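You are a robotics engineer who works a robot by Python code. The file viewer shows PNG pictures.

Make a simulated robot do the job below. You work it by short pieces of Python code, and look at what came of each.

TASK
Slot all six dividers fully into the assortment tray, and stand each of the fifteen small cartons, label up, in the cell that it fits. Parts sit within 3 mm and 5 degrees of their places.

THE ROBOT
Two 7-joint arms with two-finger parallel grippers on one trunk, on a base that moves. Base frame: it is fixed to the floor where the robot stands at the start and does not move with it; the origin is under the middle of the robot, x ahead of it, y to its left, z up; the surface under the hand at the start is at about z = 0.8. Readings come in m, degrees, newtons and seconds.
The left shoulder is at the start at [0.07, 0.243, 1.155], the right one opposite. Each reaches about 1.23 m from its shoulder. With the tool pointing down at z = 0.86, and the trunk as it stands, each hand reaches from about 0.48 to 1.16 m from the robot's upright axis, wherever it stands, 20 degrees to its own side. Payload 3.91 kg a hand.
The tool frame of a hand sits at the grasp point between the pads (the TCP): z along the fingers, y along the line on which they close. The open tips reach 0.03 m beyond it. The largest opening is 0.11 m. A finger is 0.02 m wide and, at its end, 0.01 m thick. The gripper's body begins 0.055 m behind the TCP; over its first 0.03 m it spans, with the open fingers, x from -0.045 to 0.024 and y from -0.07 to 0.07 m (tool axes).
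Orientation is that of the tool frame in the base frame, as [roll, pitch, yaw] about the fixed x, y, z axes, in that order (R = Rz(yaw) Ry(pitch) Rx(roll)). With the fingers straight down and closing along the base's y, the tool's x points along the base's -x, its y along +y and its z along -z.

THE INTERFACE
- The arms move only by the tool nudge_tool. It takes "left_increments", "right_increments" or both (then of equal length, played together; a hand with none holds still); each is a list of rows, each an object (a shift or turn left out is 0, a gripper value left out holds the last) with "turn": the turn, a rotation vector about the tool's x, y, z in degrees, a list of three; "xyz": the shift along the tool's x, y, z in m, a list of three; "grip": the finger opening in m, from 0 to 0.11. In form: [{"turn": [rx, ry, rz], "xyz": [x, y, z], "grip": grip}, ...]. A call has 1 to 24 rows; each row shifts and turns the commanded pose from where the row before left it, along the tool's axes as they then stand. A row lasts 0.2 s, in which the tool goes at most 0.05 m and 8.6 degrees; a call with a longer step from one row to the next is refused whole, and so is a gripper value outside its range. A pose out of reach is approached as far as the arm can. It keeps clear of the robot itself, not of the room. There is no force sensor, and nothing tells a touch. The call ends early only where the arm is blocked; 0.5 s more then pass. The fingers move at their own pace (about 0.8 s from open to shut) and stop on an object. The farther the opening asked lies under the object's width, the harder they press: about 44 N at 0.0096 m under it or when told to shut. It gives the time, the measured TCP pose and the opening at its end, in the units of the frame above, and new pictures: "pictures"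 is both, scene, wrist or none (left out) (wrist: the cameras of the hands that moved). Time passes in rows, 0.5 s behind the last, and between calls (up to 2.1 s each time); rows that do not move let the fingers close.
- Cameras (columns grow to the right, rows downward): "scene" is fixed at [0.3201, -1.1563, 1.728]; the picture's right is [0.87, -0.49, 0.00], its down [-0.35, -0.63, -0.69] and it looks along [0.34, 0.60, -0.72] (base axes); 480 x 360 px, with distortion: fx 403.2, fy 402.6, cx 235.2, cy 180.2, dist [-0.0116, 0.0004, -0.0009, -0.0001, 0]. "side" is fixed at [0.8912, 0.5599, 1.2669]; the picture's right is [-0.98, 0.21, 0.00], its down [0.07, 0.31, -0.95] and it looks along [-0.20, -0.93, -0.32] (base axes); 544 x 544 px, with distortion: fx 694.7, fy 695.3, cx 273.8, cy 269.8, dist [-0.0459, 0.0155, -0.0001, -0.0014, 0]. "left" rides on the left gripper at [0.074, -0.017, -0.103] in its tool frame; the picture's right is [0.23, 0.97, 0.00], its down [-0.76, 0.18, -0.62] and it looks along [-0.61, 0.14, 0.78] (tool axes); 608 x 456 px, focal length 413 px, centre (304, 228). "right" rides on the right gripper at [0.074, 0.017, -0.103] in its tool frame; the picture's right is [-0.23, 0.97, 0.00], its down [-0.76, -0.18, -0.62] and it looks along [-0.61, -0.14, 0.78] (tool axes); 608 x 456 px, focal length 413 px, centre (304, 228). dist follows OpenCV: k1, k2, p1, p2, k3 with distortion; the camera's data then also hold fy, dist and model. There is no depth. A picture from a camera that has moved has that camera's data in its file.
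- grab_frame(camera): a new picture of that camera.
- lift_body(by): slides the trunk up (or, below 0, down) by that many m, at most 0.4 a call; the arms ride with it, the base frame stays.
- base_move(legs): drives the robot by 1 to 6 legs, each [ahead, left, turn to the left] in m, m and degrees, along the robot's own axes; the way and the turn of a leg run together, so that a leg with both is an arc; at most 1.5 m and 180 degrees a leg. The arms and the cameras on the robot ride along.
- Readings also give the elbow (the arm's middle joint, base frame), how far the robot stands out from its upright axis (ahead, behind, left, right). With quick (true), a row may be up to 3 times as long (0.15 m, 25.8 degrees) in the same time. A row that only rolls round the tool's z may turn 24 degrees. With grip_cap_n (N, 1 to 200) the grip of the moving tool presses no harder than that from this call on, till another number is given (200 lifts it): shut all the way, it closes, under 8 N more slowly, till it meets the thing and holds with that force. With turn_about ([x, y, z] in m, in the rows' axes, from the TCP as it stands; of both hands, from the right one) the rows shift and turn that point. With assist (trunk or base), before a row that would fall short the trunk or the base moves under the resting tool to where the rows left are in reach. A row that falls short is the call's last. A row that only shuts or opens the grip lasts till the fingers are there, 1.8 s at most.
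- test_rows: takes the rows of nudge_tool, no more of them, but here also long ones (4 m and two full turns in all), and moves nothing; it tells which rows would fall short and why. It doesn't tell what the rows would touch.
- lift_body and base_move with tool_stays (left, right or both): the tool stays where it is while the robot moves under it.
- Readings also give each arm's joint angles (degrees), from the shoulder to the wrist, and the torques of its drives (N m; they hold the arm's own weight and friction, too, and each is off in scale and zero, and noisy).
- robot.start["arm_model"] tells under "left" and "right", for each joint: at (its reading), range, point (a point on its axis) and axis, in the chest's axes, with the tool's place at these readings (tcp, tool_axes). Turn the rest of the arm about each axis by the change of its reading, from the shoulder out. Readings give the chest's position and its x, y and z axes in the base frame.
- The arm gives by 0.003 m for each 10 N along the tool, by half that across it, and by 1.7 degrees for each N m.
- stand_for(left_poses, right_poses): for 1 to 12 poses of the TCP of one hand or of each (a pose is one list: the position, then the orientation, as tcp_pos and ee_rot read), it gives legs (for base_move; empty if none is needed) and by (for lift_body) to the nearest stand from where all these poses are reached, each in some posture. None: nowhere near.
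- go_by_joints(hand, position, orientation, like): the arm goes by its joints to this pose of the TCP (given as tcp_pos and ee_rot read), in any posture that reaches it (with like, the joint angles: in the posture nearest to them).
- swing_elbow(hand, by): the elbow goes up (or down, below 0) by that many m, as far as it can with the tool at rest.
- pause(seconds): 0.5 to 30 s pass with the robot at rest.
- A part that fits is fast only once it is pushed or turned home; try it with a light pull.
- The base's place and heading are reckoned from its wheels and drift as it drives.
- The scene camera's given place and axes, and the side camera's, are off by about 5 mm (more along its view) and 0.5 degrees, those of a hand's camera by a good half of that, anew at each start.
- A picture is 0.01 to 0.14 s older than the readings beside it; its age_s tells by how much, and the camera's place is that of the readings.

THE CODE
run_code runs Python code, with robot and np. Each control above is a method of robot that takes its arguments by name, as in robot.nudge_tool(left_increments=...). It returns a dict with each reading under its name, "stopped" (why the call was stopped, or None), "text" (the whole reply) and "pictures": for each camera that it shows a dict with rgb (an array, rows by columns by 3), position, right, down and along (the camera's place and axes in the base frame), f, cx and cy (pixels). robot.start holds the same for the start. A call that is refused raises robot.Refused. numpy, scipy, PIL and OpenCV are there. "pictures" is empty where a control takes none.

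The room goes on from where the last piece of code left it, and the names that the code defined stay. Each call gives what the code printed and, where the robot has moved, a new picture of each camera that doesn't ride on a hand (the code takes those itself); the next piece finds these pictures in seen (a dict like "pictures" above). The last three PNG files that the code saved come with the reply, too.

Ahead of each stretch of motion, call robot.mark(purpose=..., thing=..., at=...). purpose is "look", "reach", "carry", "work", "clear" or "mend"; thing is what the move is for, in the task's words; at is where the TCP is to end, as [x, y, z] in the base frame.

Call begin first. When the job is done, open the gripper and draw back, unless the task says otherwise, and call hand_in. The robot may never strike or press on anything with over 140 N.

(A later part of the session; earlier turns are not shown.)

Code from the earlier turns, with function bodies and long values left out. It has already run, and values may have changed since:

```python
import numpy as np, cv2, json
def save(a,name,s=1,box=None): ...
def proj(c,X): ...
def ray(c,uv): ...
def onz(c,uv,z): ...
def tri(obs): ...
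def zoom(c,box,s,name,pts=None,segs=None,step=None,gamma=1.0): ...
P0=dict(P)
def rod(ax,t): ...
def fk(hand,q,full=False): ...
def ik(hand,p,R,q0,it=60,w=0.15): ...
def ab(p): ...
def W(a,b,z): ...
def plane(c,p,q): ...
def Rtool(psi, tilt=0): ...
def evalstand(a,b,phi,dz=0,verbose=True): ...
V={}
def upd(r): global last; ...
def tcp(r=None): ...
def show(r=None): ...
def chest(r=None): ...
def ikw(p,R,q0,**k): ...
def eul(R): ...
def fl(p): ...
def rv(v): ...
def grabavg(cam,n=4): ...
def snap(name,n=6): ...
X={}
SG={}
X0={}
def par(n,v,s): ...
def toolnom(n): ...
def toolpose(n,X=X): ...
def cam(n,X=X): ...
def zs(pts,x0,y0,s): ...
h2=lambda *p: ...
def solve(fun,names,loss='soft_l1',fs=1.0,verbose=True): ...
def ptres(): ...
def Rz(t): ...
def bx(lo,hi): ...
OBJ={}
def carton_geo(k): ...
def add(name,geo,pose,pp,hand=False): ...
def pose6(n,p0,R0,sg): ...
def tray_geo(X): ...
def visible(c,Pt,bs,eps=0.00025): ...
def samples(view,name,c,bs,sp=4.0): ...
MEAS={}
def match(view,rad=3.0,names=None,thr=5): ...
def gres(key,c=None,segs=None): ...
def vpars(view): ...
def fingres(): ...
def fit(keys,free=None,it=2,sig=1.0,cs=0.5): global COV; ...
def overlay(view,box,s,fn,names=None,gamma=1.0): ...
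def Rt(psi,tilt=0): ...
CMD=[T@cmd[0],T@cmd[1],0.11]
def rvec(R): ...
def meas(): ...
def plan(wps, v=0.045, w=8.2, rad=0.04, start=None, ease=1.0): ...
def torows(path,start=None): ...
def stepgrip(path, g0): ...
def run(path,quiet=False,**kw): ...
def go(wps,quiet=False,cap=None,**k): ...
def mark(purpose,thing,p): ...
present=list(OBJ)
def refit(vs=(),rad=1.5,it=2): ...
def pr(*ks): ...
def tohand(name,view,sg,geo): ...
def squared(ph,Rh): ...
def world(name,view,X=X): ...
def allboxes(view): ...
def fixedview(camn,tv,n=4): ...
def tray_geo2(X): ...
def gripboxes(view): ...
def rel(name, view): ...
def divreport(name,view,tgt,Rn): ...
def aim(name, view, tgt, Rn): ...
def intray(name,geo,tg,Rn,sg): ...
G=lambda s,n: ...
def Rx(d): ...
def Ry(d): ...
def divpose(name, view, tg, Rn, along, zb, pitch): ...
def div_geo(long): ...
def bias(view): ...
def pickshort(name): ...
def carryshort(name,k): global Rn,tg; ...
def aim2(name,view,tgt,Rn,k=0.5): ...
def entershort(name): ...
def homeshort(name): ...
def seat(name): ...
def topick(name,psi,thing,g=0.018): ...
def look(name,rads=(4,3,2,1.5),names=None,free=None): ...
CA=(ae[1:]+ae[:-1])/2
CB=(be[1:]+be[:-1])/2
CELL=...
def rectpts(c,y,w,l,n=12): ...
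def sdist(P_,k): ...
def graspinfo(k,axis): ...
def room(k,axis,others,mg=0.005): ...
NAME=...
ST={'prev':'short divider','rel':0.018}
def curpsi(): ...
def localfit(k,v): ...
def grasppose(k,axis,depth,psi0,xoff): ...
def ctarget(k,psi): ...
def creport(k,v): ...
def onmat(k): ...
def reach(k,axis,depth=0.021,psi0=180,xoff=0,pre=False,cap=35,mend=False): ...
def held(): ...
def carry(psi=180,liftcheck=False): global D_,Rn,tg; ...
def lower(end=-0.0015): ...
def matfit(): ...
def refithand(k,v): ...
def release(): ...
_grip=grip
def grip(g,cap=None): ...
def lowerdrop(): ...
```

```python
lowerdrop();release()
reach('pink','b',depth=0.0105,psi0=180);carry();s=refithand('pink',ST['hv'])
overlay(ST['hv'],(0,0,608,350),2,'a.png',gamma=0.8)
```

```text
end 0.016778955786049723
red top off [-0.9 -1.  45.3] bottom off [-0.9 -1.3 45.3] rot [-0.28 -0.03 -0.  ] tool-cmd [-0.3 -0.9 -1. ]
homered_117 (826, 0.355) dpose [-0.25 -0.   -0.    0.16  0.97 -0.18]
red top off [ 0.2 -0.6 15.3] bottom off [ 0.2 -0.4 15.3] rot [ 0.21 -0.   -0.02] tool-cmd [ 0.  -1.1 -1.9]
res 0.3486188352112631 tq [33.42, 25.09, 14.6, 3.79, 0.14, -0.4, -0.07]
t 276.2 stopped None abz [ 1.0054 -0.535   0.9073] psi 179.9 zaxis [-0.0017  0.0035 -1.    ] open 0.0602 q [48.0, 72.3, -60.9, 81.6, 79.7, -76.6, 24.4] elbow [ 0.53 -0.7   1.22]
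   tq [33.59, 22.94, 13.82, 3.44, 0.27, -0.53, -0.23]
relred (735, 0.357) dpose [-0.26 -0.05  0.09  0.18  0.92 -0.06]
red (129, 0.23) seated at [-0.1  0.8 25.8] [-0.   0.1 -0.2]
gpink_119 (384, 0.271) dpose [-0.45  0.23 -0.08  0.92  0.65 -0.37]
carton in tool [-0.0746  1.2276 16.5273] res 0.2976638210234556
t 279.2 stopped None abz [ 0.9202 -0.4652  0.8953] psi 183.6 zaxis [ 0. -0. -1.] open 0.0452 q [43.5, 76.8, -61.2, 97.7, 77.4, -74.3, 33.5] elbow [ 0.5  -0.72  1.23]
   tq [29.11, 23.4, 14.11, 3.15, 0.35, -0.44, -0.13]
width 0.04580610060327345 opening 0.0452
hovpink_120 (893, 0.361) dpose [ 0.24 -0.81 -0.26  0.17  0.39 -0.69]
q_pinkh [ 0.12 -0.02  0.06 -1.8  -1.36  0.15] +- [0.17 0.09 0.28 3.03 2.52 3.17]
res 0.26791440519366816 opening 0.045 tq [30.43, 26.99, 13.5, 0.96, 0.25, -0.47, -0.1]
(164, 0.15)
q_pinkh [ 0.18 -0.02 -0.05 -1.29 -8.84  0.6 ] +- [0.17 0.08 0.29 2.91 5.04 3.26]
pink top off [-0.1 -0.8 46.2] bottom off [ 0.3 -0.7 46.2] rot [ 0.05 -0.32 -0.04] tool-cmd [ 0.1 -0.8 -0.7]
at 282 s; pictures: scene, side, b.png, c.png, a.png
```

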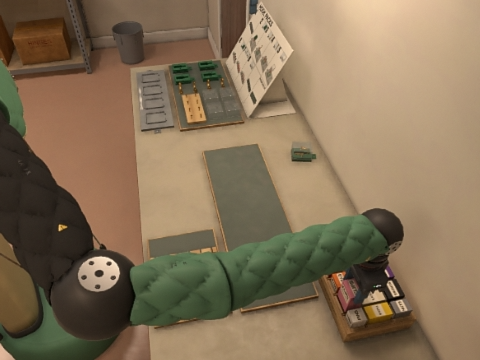

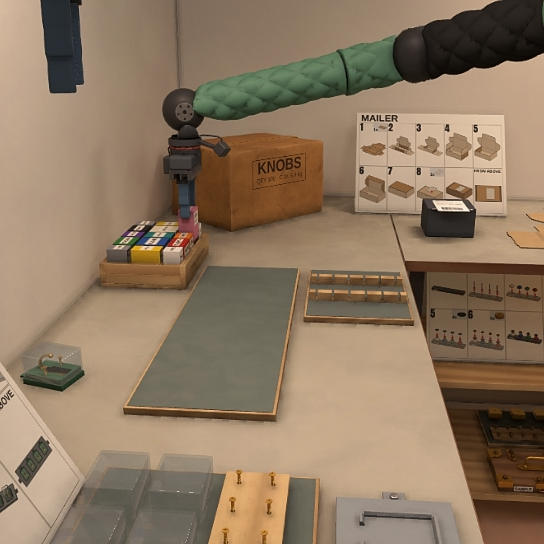

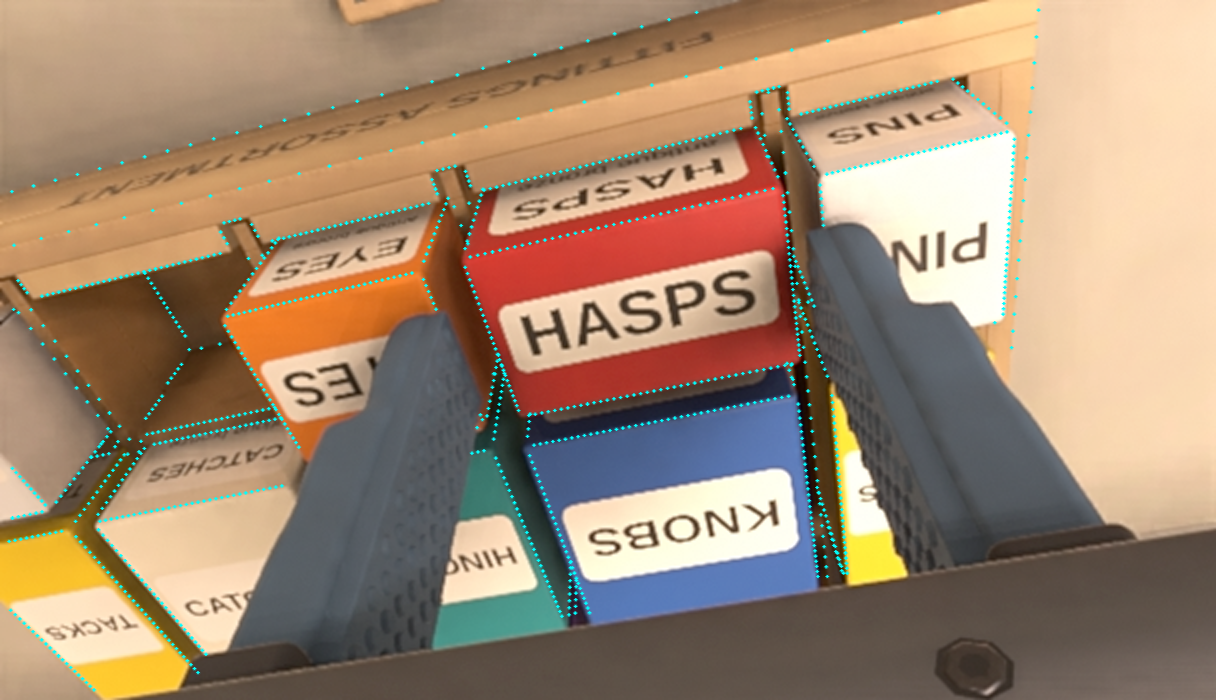

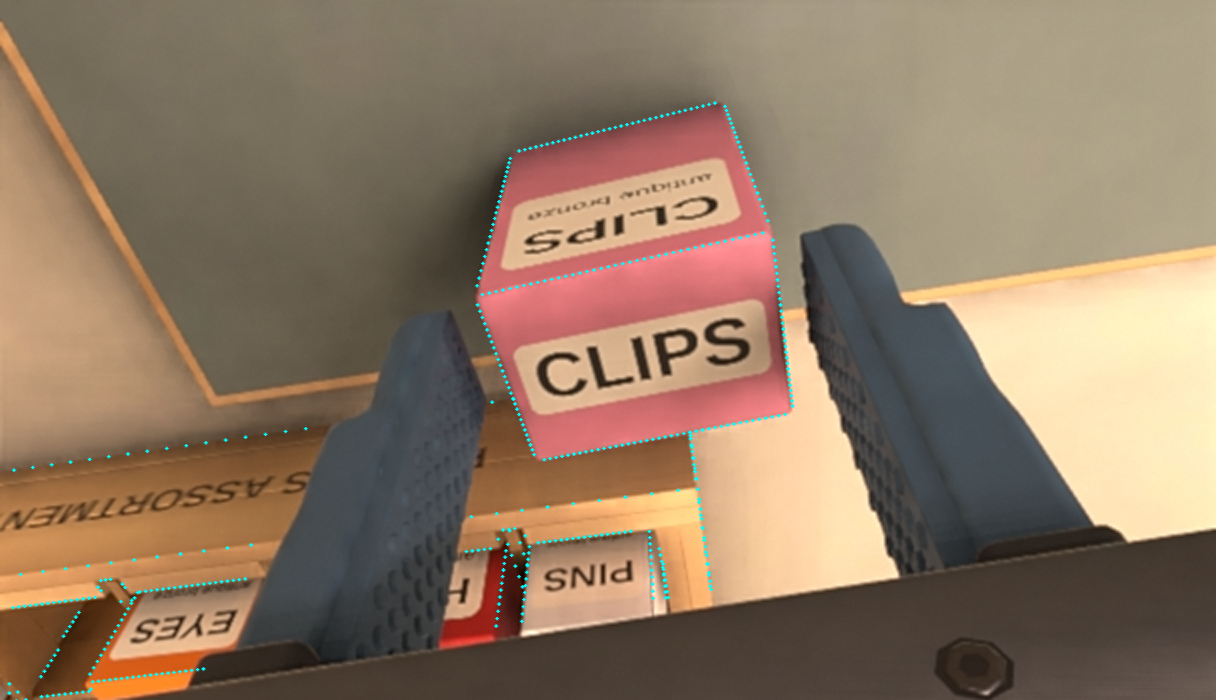

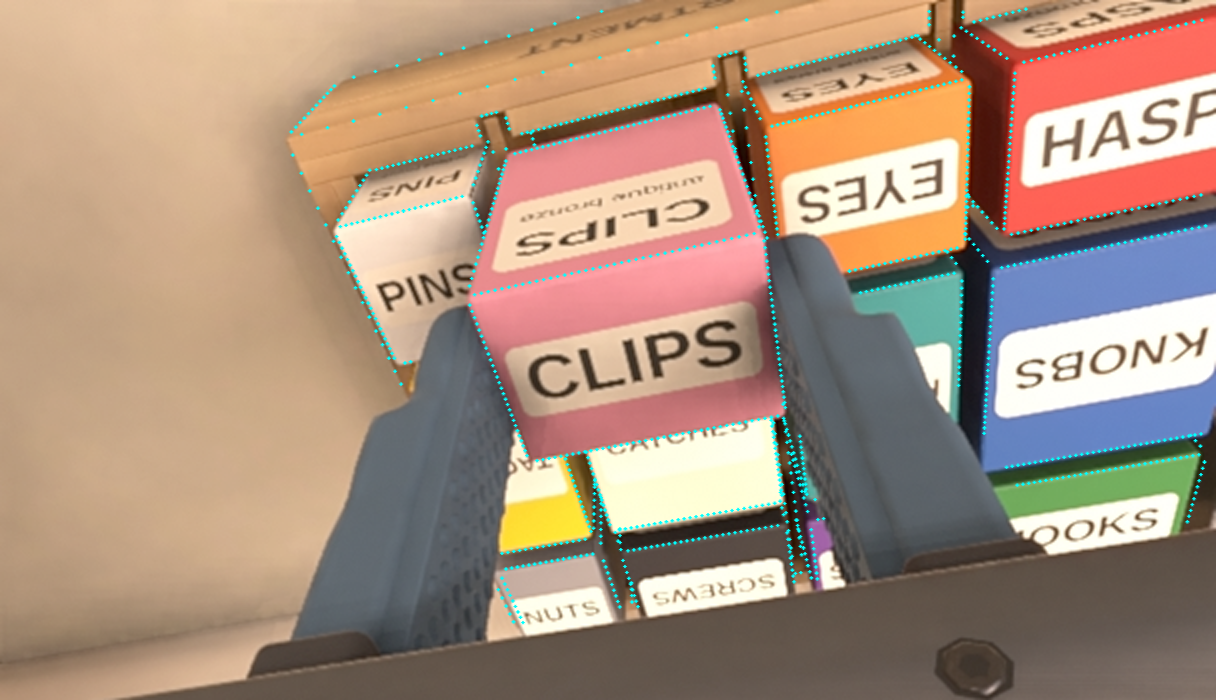

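```python
lowerdrop();release();ST.pop('released',None)
p0=CMD[0].copy();pe=np.array([0.965,-0.57,1.07])
mark('clear',NAME['pink'],pe)
go([dict(p=p0+[0,0,0.05],r=0.025,v=0.03),dict(p=pe,g=0.11)])
look('fin',rads=(4,3,2,1.5));s1=fixedview('side','fin',6);s2=fixedview('scene','fin',6)
tk=[n for n in present if n.endswith('t') and n[:-1] in CELL];dv=['L1t','L2t','S1t','S2t','S3t','S4t']
for n in tk: SG['q_'+n][:]=[.002,.002,.003,.015,.015,.03];X0['q_'+n]=X0['q_'+n]*0
for n in dv: SG['q_'+n][2]=0.003
vs=['fin','relpink','hovpink_120','relred','relgreen']
for rad in(3,2,1.5):
    for v in vs: match(v,rad)
    match(s1,1.5);match(s2,1.2)
    r=fit([q for q in MEAS if q[0] in vs+[s1,s2]],free=['q_'+n for n in tk+dv]+['v_'+v for v in vs],it=2)
print(r,len(tk))
for n in tk:
    p,R=rel(n,'fin');i,j=CELL[n[:-1]];print(n,CELL[n[:-1]],np.round((p-[CA[i],CB[j],0])*1000,1),np.round(np.degrees(X['q_'+n][3:]),1))
for n in dv: print(n,np.round(X['q_'+n][:3]*1000,1),np.round(COV['q_'+n][:3]*1000,1),np.round(np.degrees(X['q_'+n][3:]),1))
zoom(V['fin'],(90,20,520,280),3,'a.png',step=0);zoom(V[s1],(90,205,220,300),9,'b.png',step=0,gamma=0.8)
d=np.abs(V[s2]['rgb'].astype(int)-P0['scene']['rgb']).sum(2);save(np.concatenate([V[s2]['rgb'],P0['scene']['rgb']],1),'c.png',1.6)
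```

```text
end 0.015524734339850535
pink top off [-0.1 -0.8 46.2] bottom off [ 0.3 -0.7 46.2] rot [ 0.05 -0.32 -0.04] tool-cmd [ 0.1 -0.8 -0.7]
homepink_122 (721, 0.347) dpose [ 0.17 -0.04 -0.48 -0.38  0.41 -0.15]
pink top off [ 0.3 -0.7 14.9] bottom off [ 0.6 -0.7 14.9] rot [ 0.02 -0.34 -0.03] tool-cmd [ 0.2 -1.1 -1. ]
res 0.233760396018864 tq [30.85, 27.76, 14.24, 2.49, 0.26, -0.35, -0.1]
t 284.6 stopped None abz [ 1.0036 -0.6343  0.9077] psi 180.0 zaxis [-0.0052  0.     -1.    ] open 0.053 q [45.6, 75.3, -58.3, 74.6, 82.8, -75.8, 14.3] elbow [ 0.52 -0.72  1.23]
   tq [29.8, 28.07, 12.74, 2.52, 0.15, -0.36, -0.01]
relpink (675, 0.393) dpose [-0.01 -0.14 -0.03 -0.26  0.55 -0.4 ]
pink (117, 0.221) seated at [ 0.3 -1.1 24.8] [ 0.1 -0.5 -0. ]
t 286.3 stopped None abz [ 0.9645 -0.5721  1.0692] psi 180.0 zaxis [-0.0087 -0.0035 -1.    ] open 0.1099 q [52.2, 82.2, -54.7, 91.0, 84.9, -87.8, 24.5] elbow [ 0.48 -0.74  1.29]
   rows 6 err mm [-0.5 -2.1 -0.8] deg [-0.13 -0.01  0.07] tq [26.24, 22.13, 14.5, 1.85, 0.14, -0.5, -0.19]
fin (1230, 0.29) dpose [-0.07  0.34  0.38  1.94  0.46  0.41]
(5114, 0.229) 15
white1t (0, 4) [ 0.2 -0.2 25.6] [-0.7 -0.8  1. ]
white2t (0, 0) [-0.2  0.1 25.7] [-0.  -0.5  0.2]
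yel1t (1, 0) [-0.1 -0.8 25.3] [-0.3 -0.4  0.2]
redt (0, 1) [-0.1  0.7 25.8] [-0.   0.4 -0.1]
gray1t (2, 0) [ 0.3 -0.4 25.8] [-0.4 -0.8 -1. ]
bluet (1, 1) [ 0.6 -1.1 25.8] [-0.4 -0.7  0.2]
greent (2, 1) [-0.  -1.4 25.7] [-0.3 -0.1 -0.2]
blackt (2, 3) [ 0.6 -0.2 25.6] [0.2 0.1 0.2]
purplet (2, 2) [ 0.5 -0.6 26.3] [-0.7 -0.5 -0. ]
yel2t (1, 4) [-0.3  0.1 25.5] [ 0.6  0.3 -0.2]
oranget (0, 2) [ 0.6 -0.2 25.9] [-0.5 -0.8 -0.3]
creamt (1, 3) [-0.6 -0.2 25.8] [ 0.1 -0.4  0.1]
pinkt (0, 3) [ 0.3 -1.2 25.2] [ 0.  -0.8 -0. ]
tealt (1, 2) [-0.4 -0.6 25.7] [-0.4  0.2 -0.2]
gray2t (2, 4) [ 0.5  0.8 25.1] [-0.3 -0.4 -0.5]
L1t [ 0.4  0.  -1.1] [0.3 0.2 0.8] [ 0.2 -0.  -0. ]
L2t [ 0.3 -0.1  0. ] [0.2 0.1 0.4] [ 0.2 -0.   0. ]
S1t [ 0.  -0.   0.8] [0.3 0.1 0.7] [-0. -0. -0.]
S2t [-0.  -0.4 -0.2] [0.7 0.1 0.3] [-0.3  0.   0.2]
S3t [ 0.   0.2 -0.3] [0.7 0.1 0.4] [ 0.1 -0.  -0. ]
S4t [-0.4 -0.2 -0.2] [0.1 0.2 0.3] [ 0.  -0.   0.1]
at 286 s; pictures: scene, side, a.png, b.png, c.png
```

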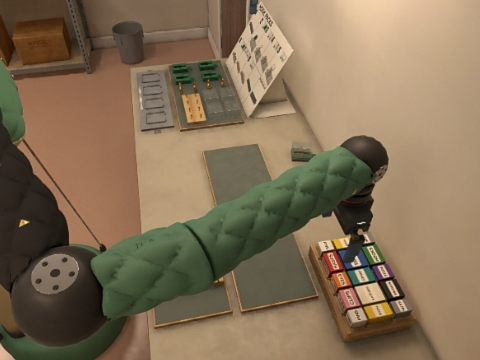

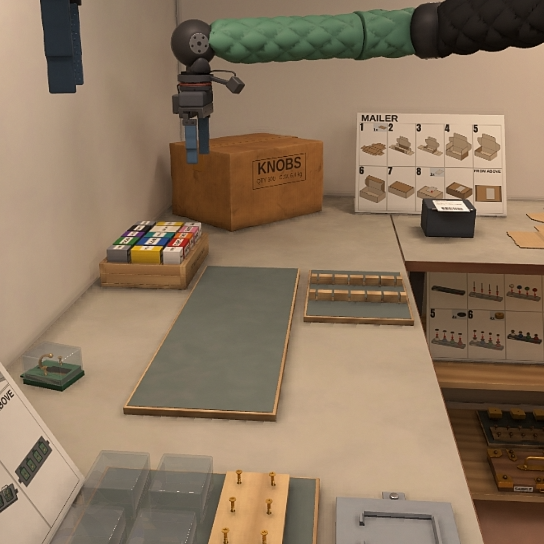

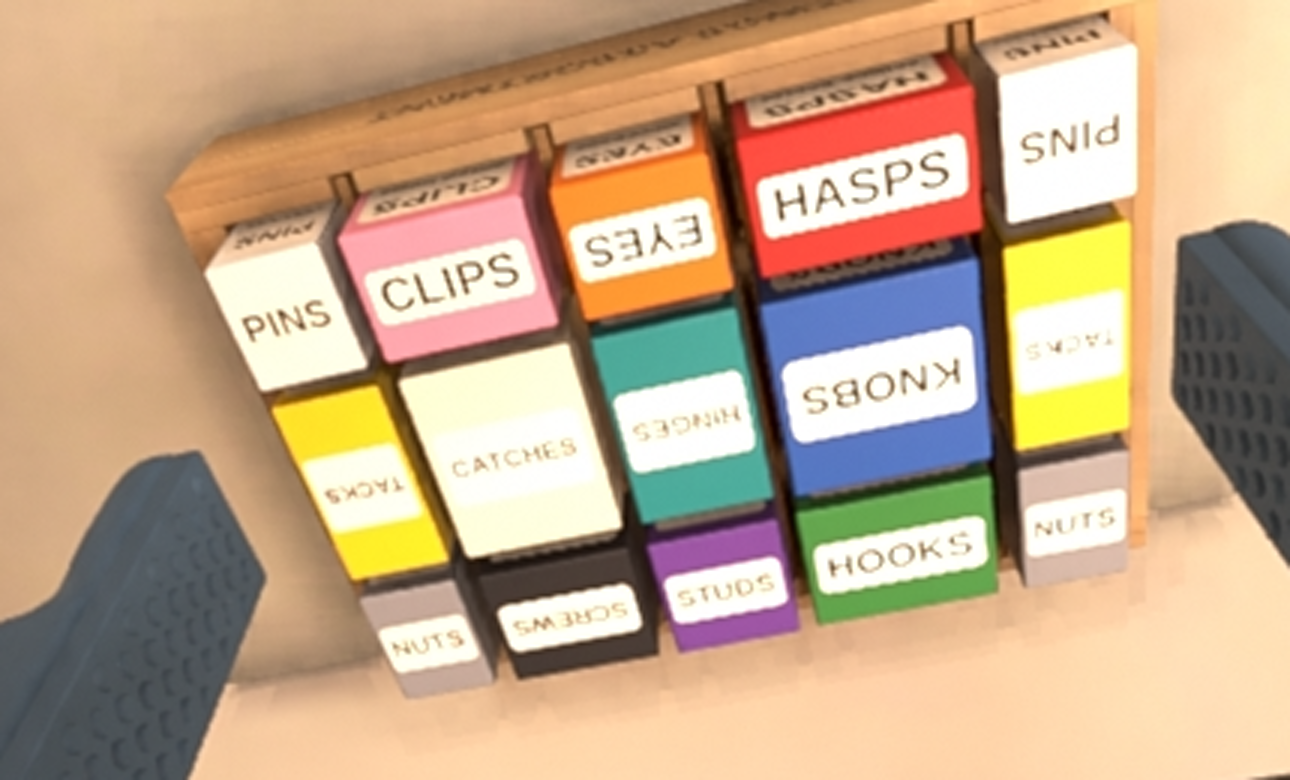

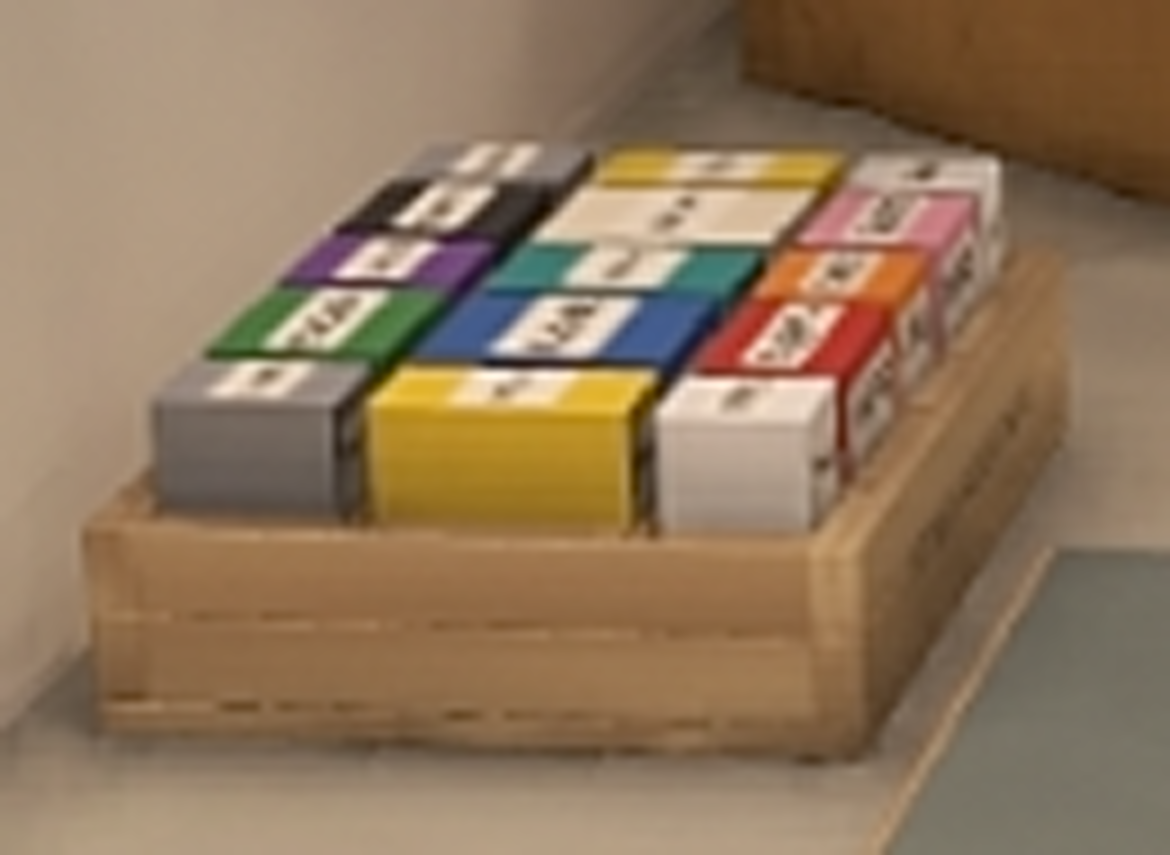

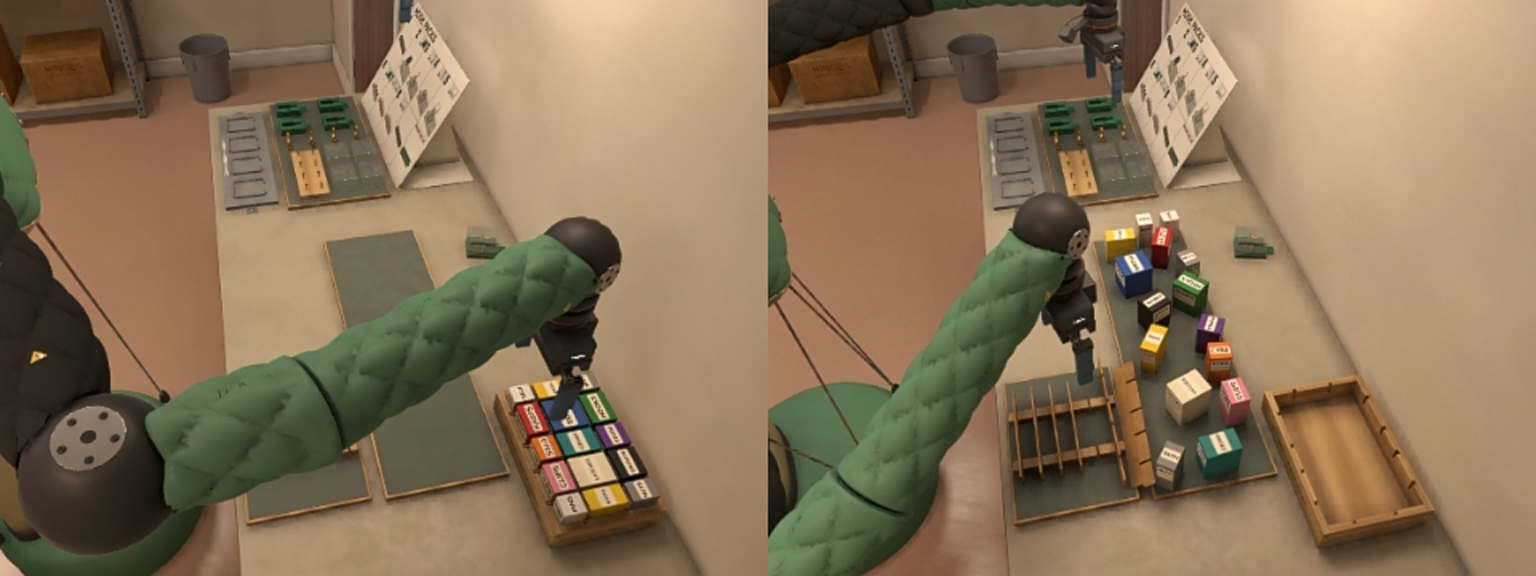

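Request:
hand_in()

```text
Handed in.
```

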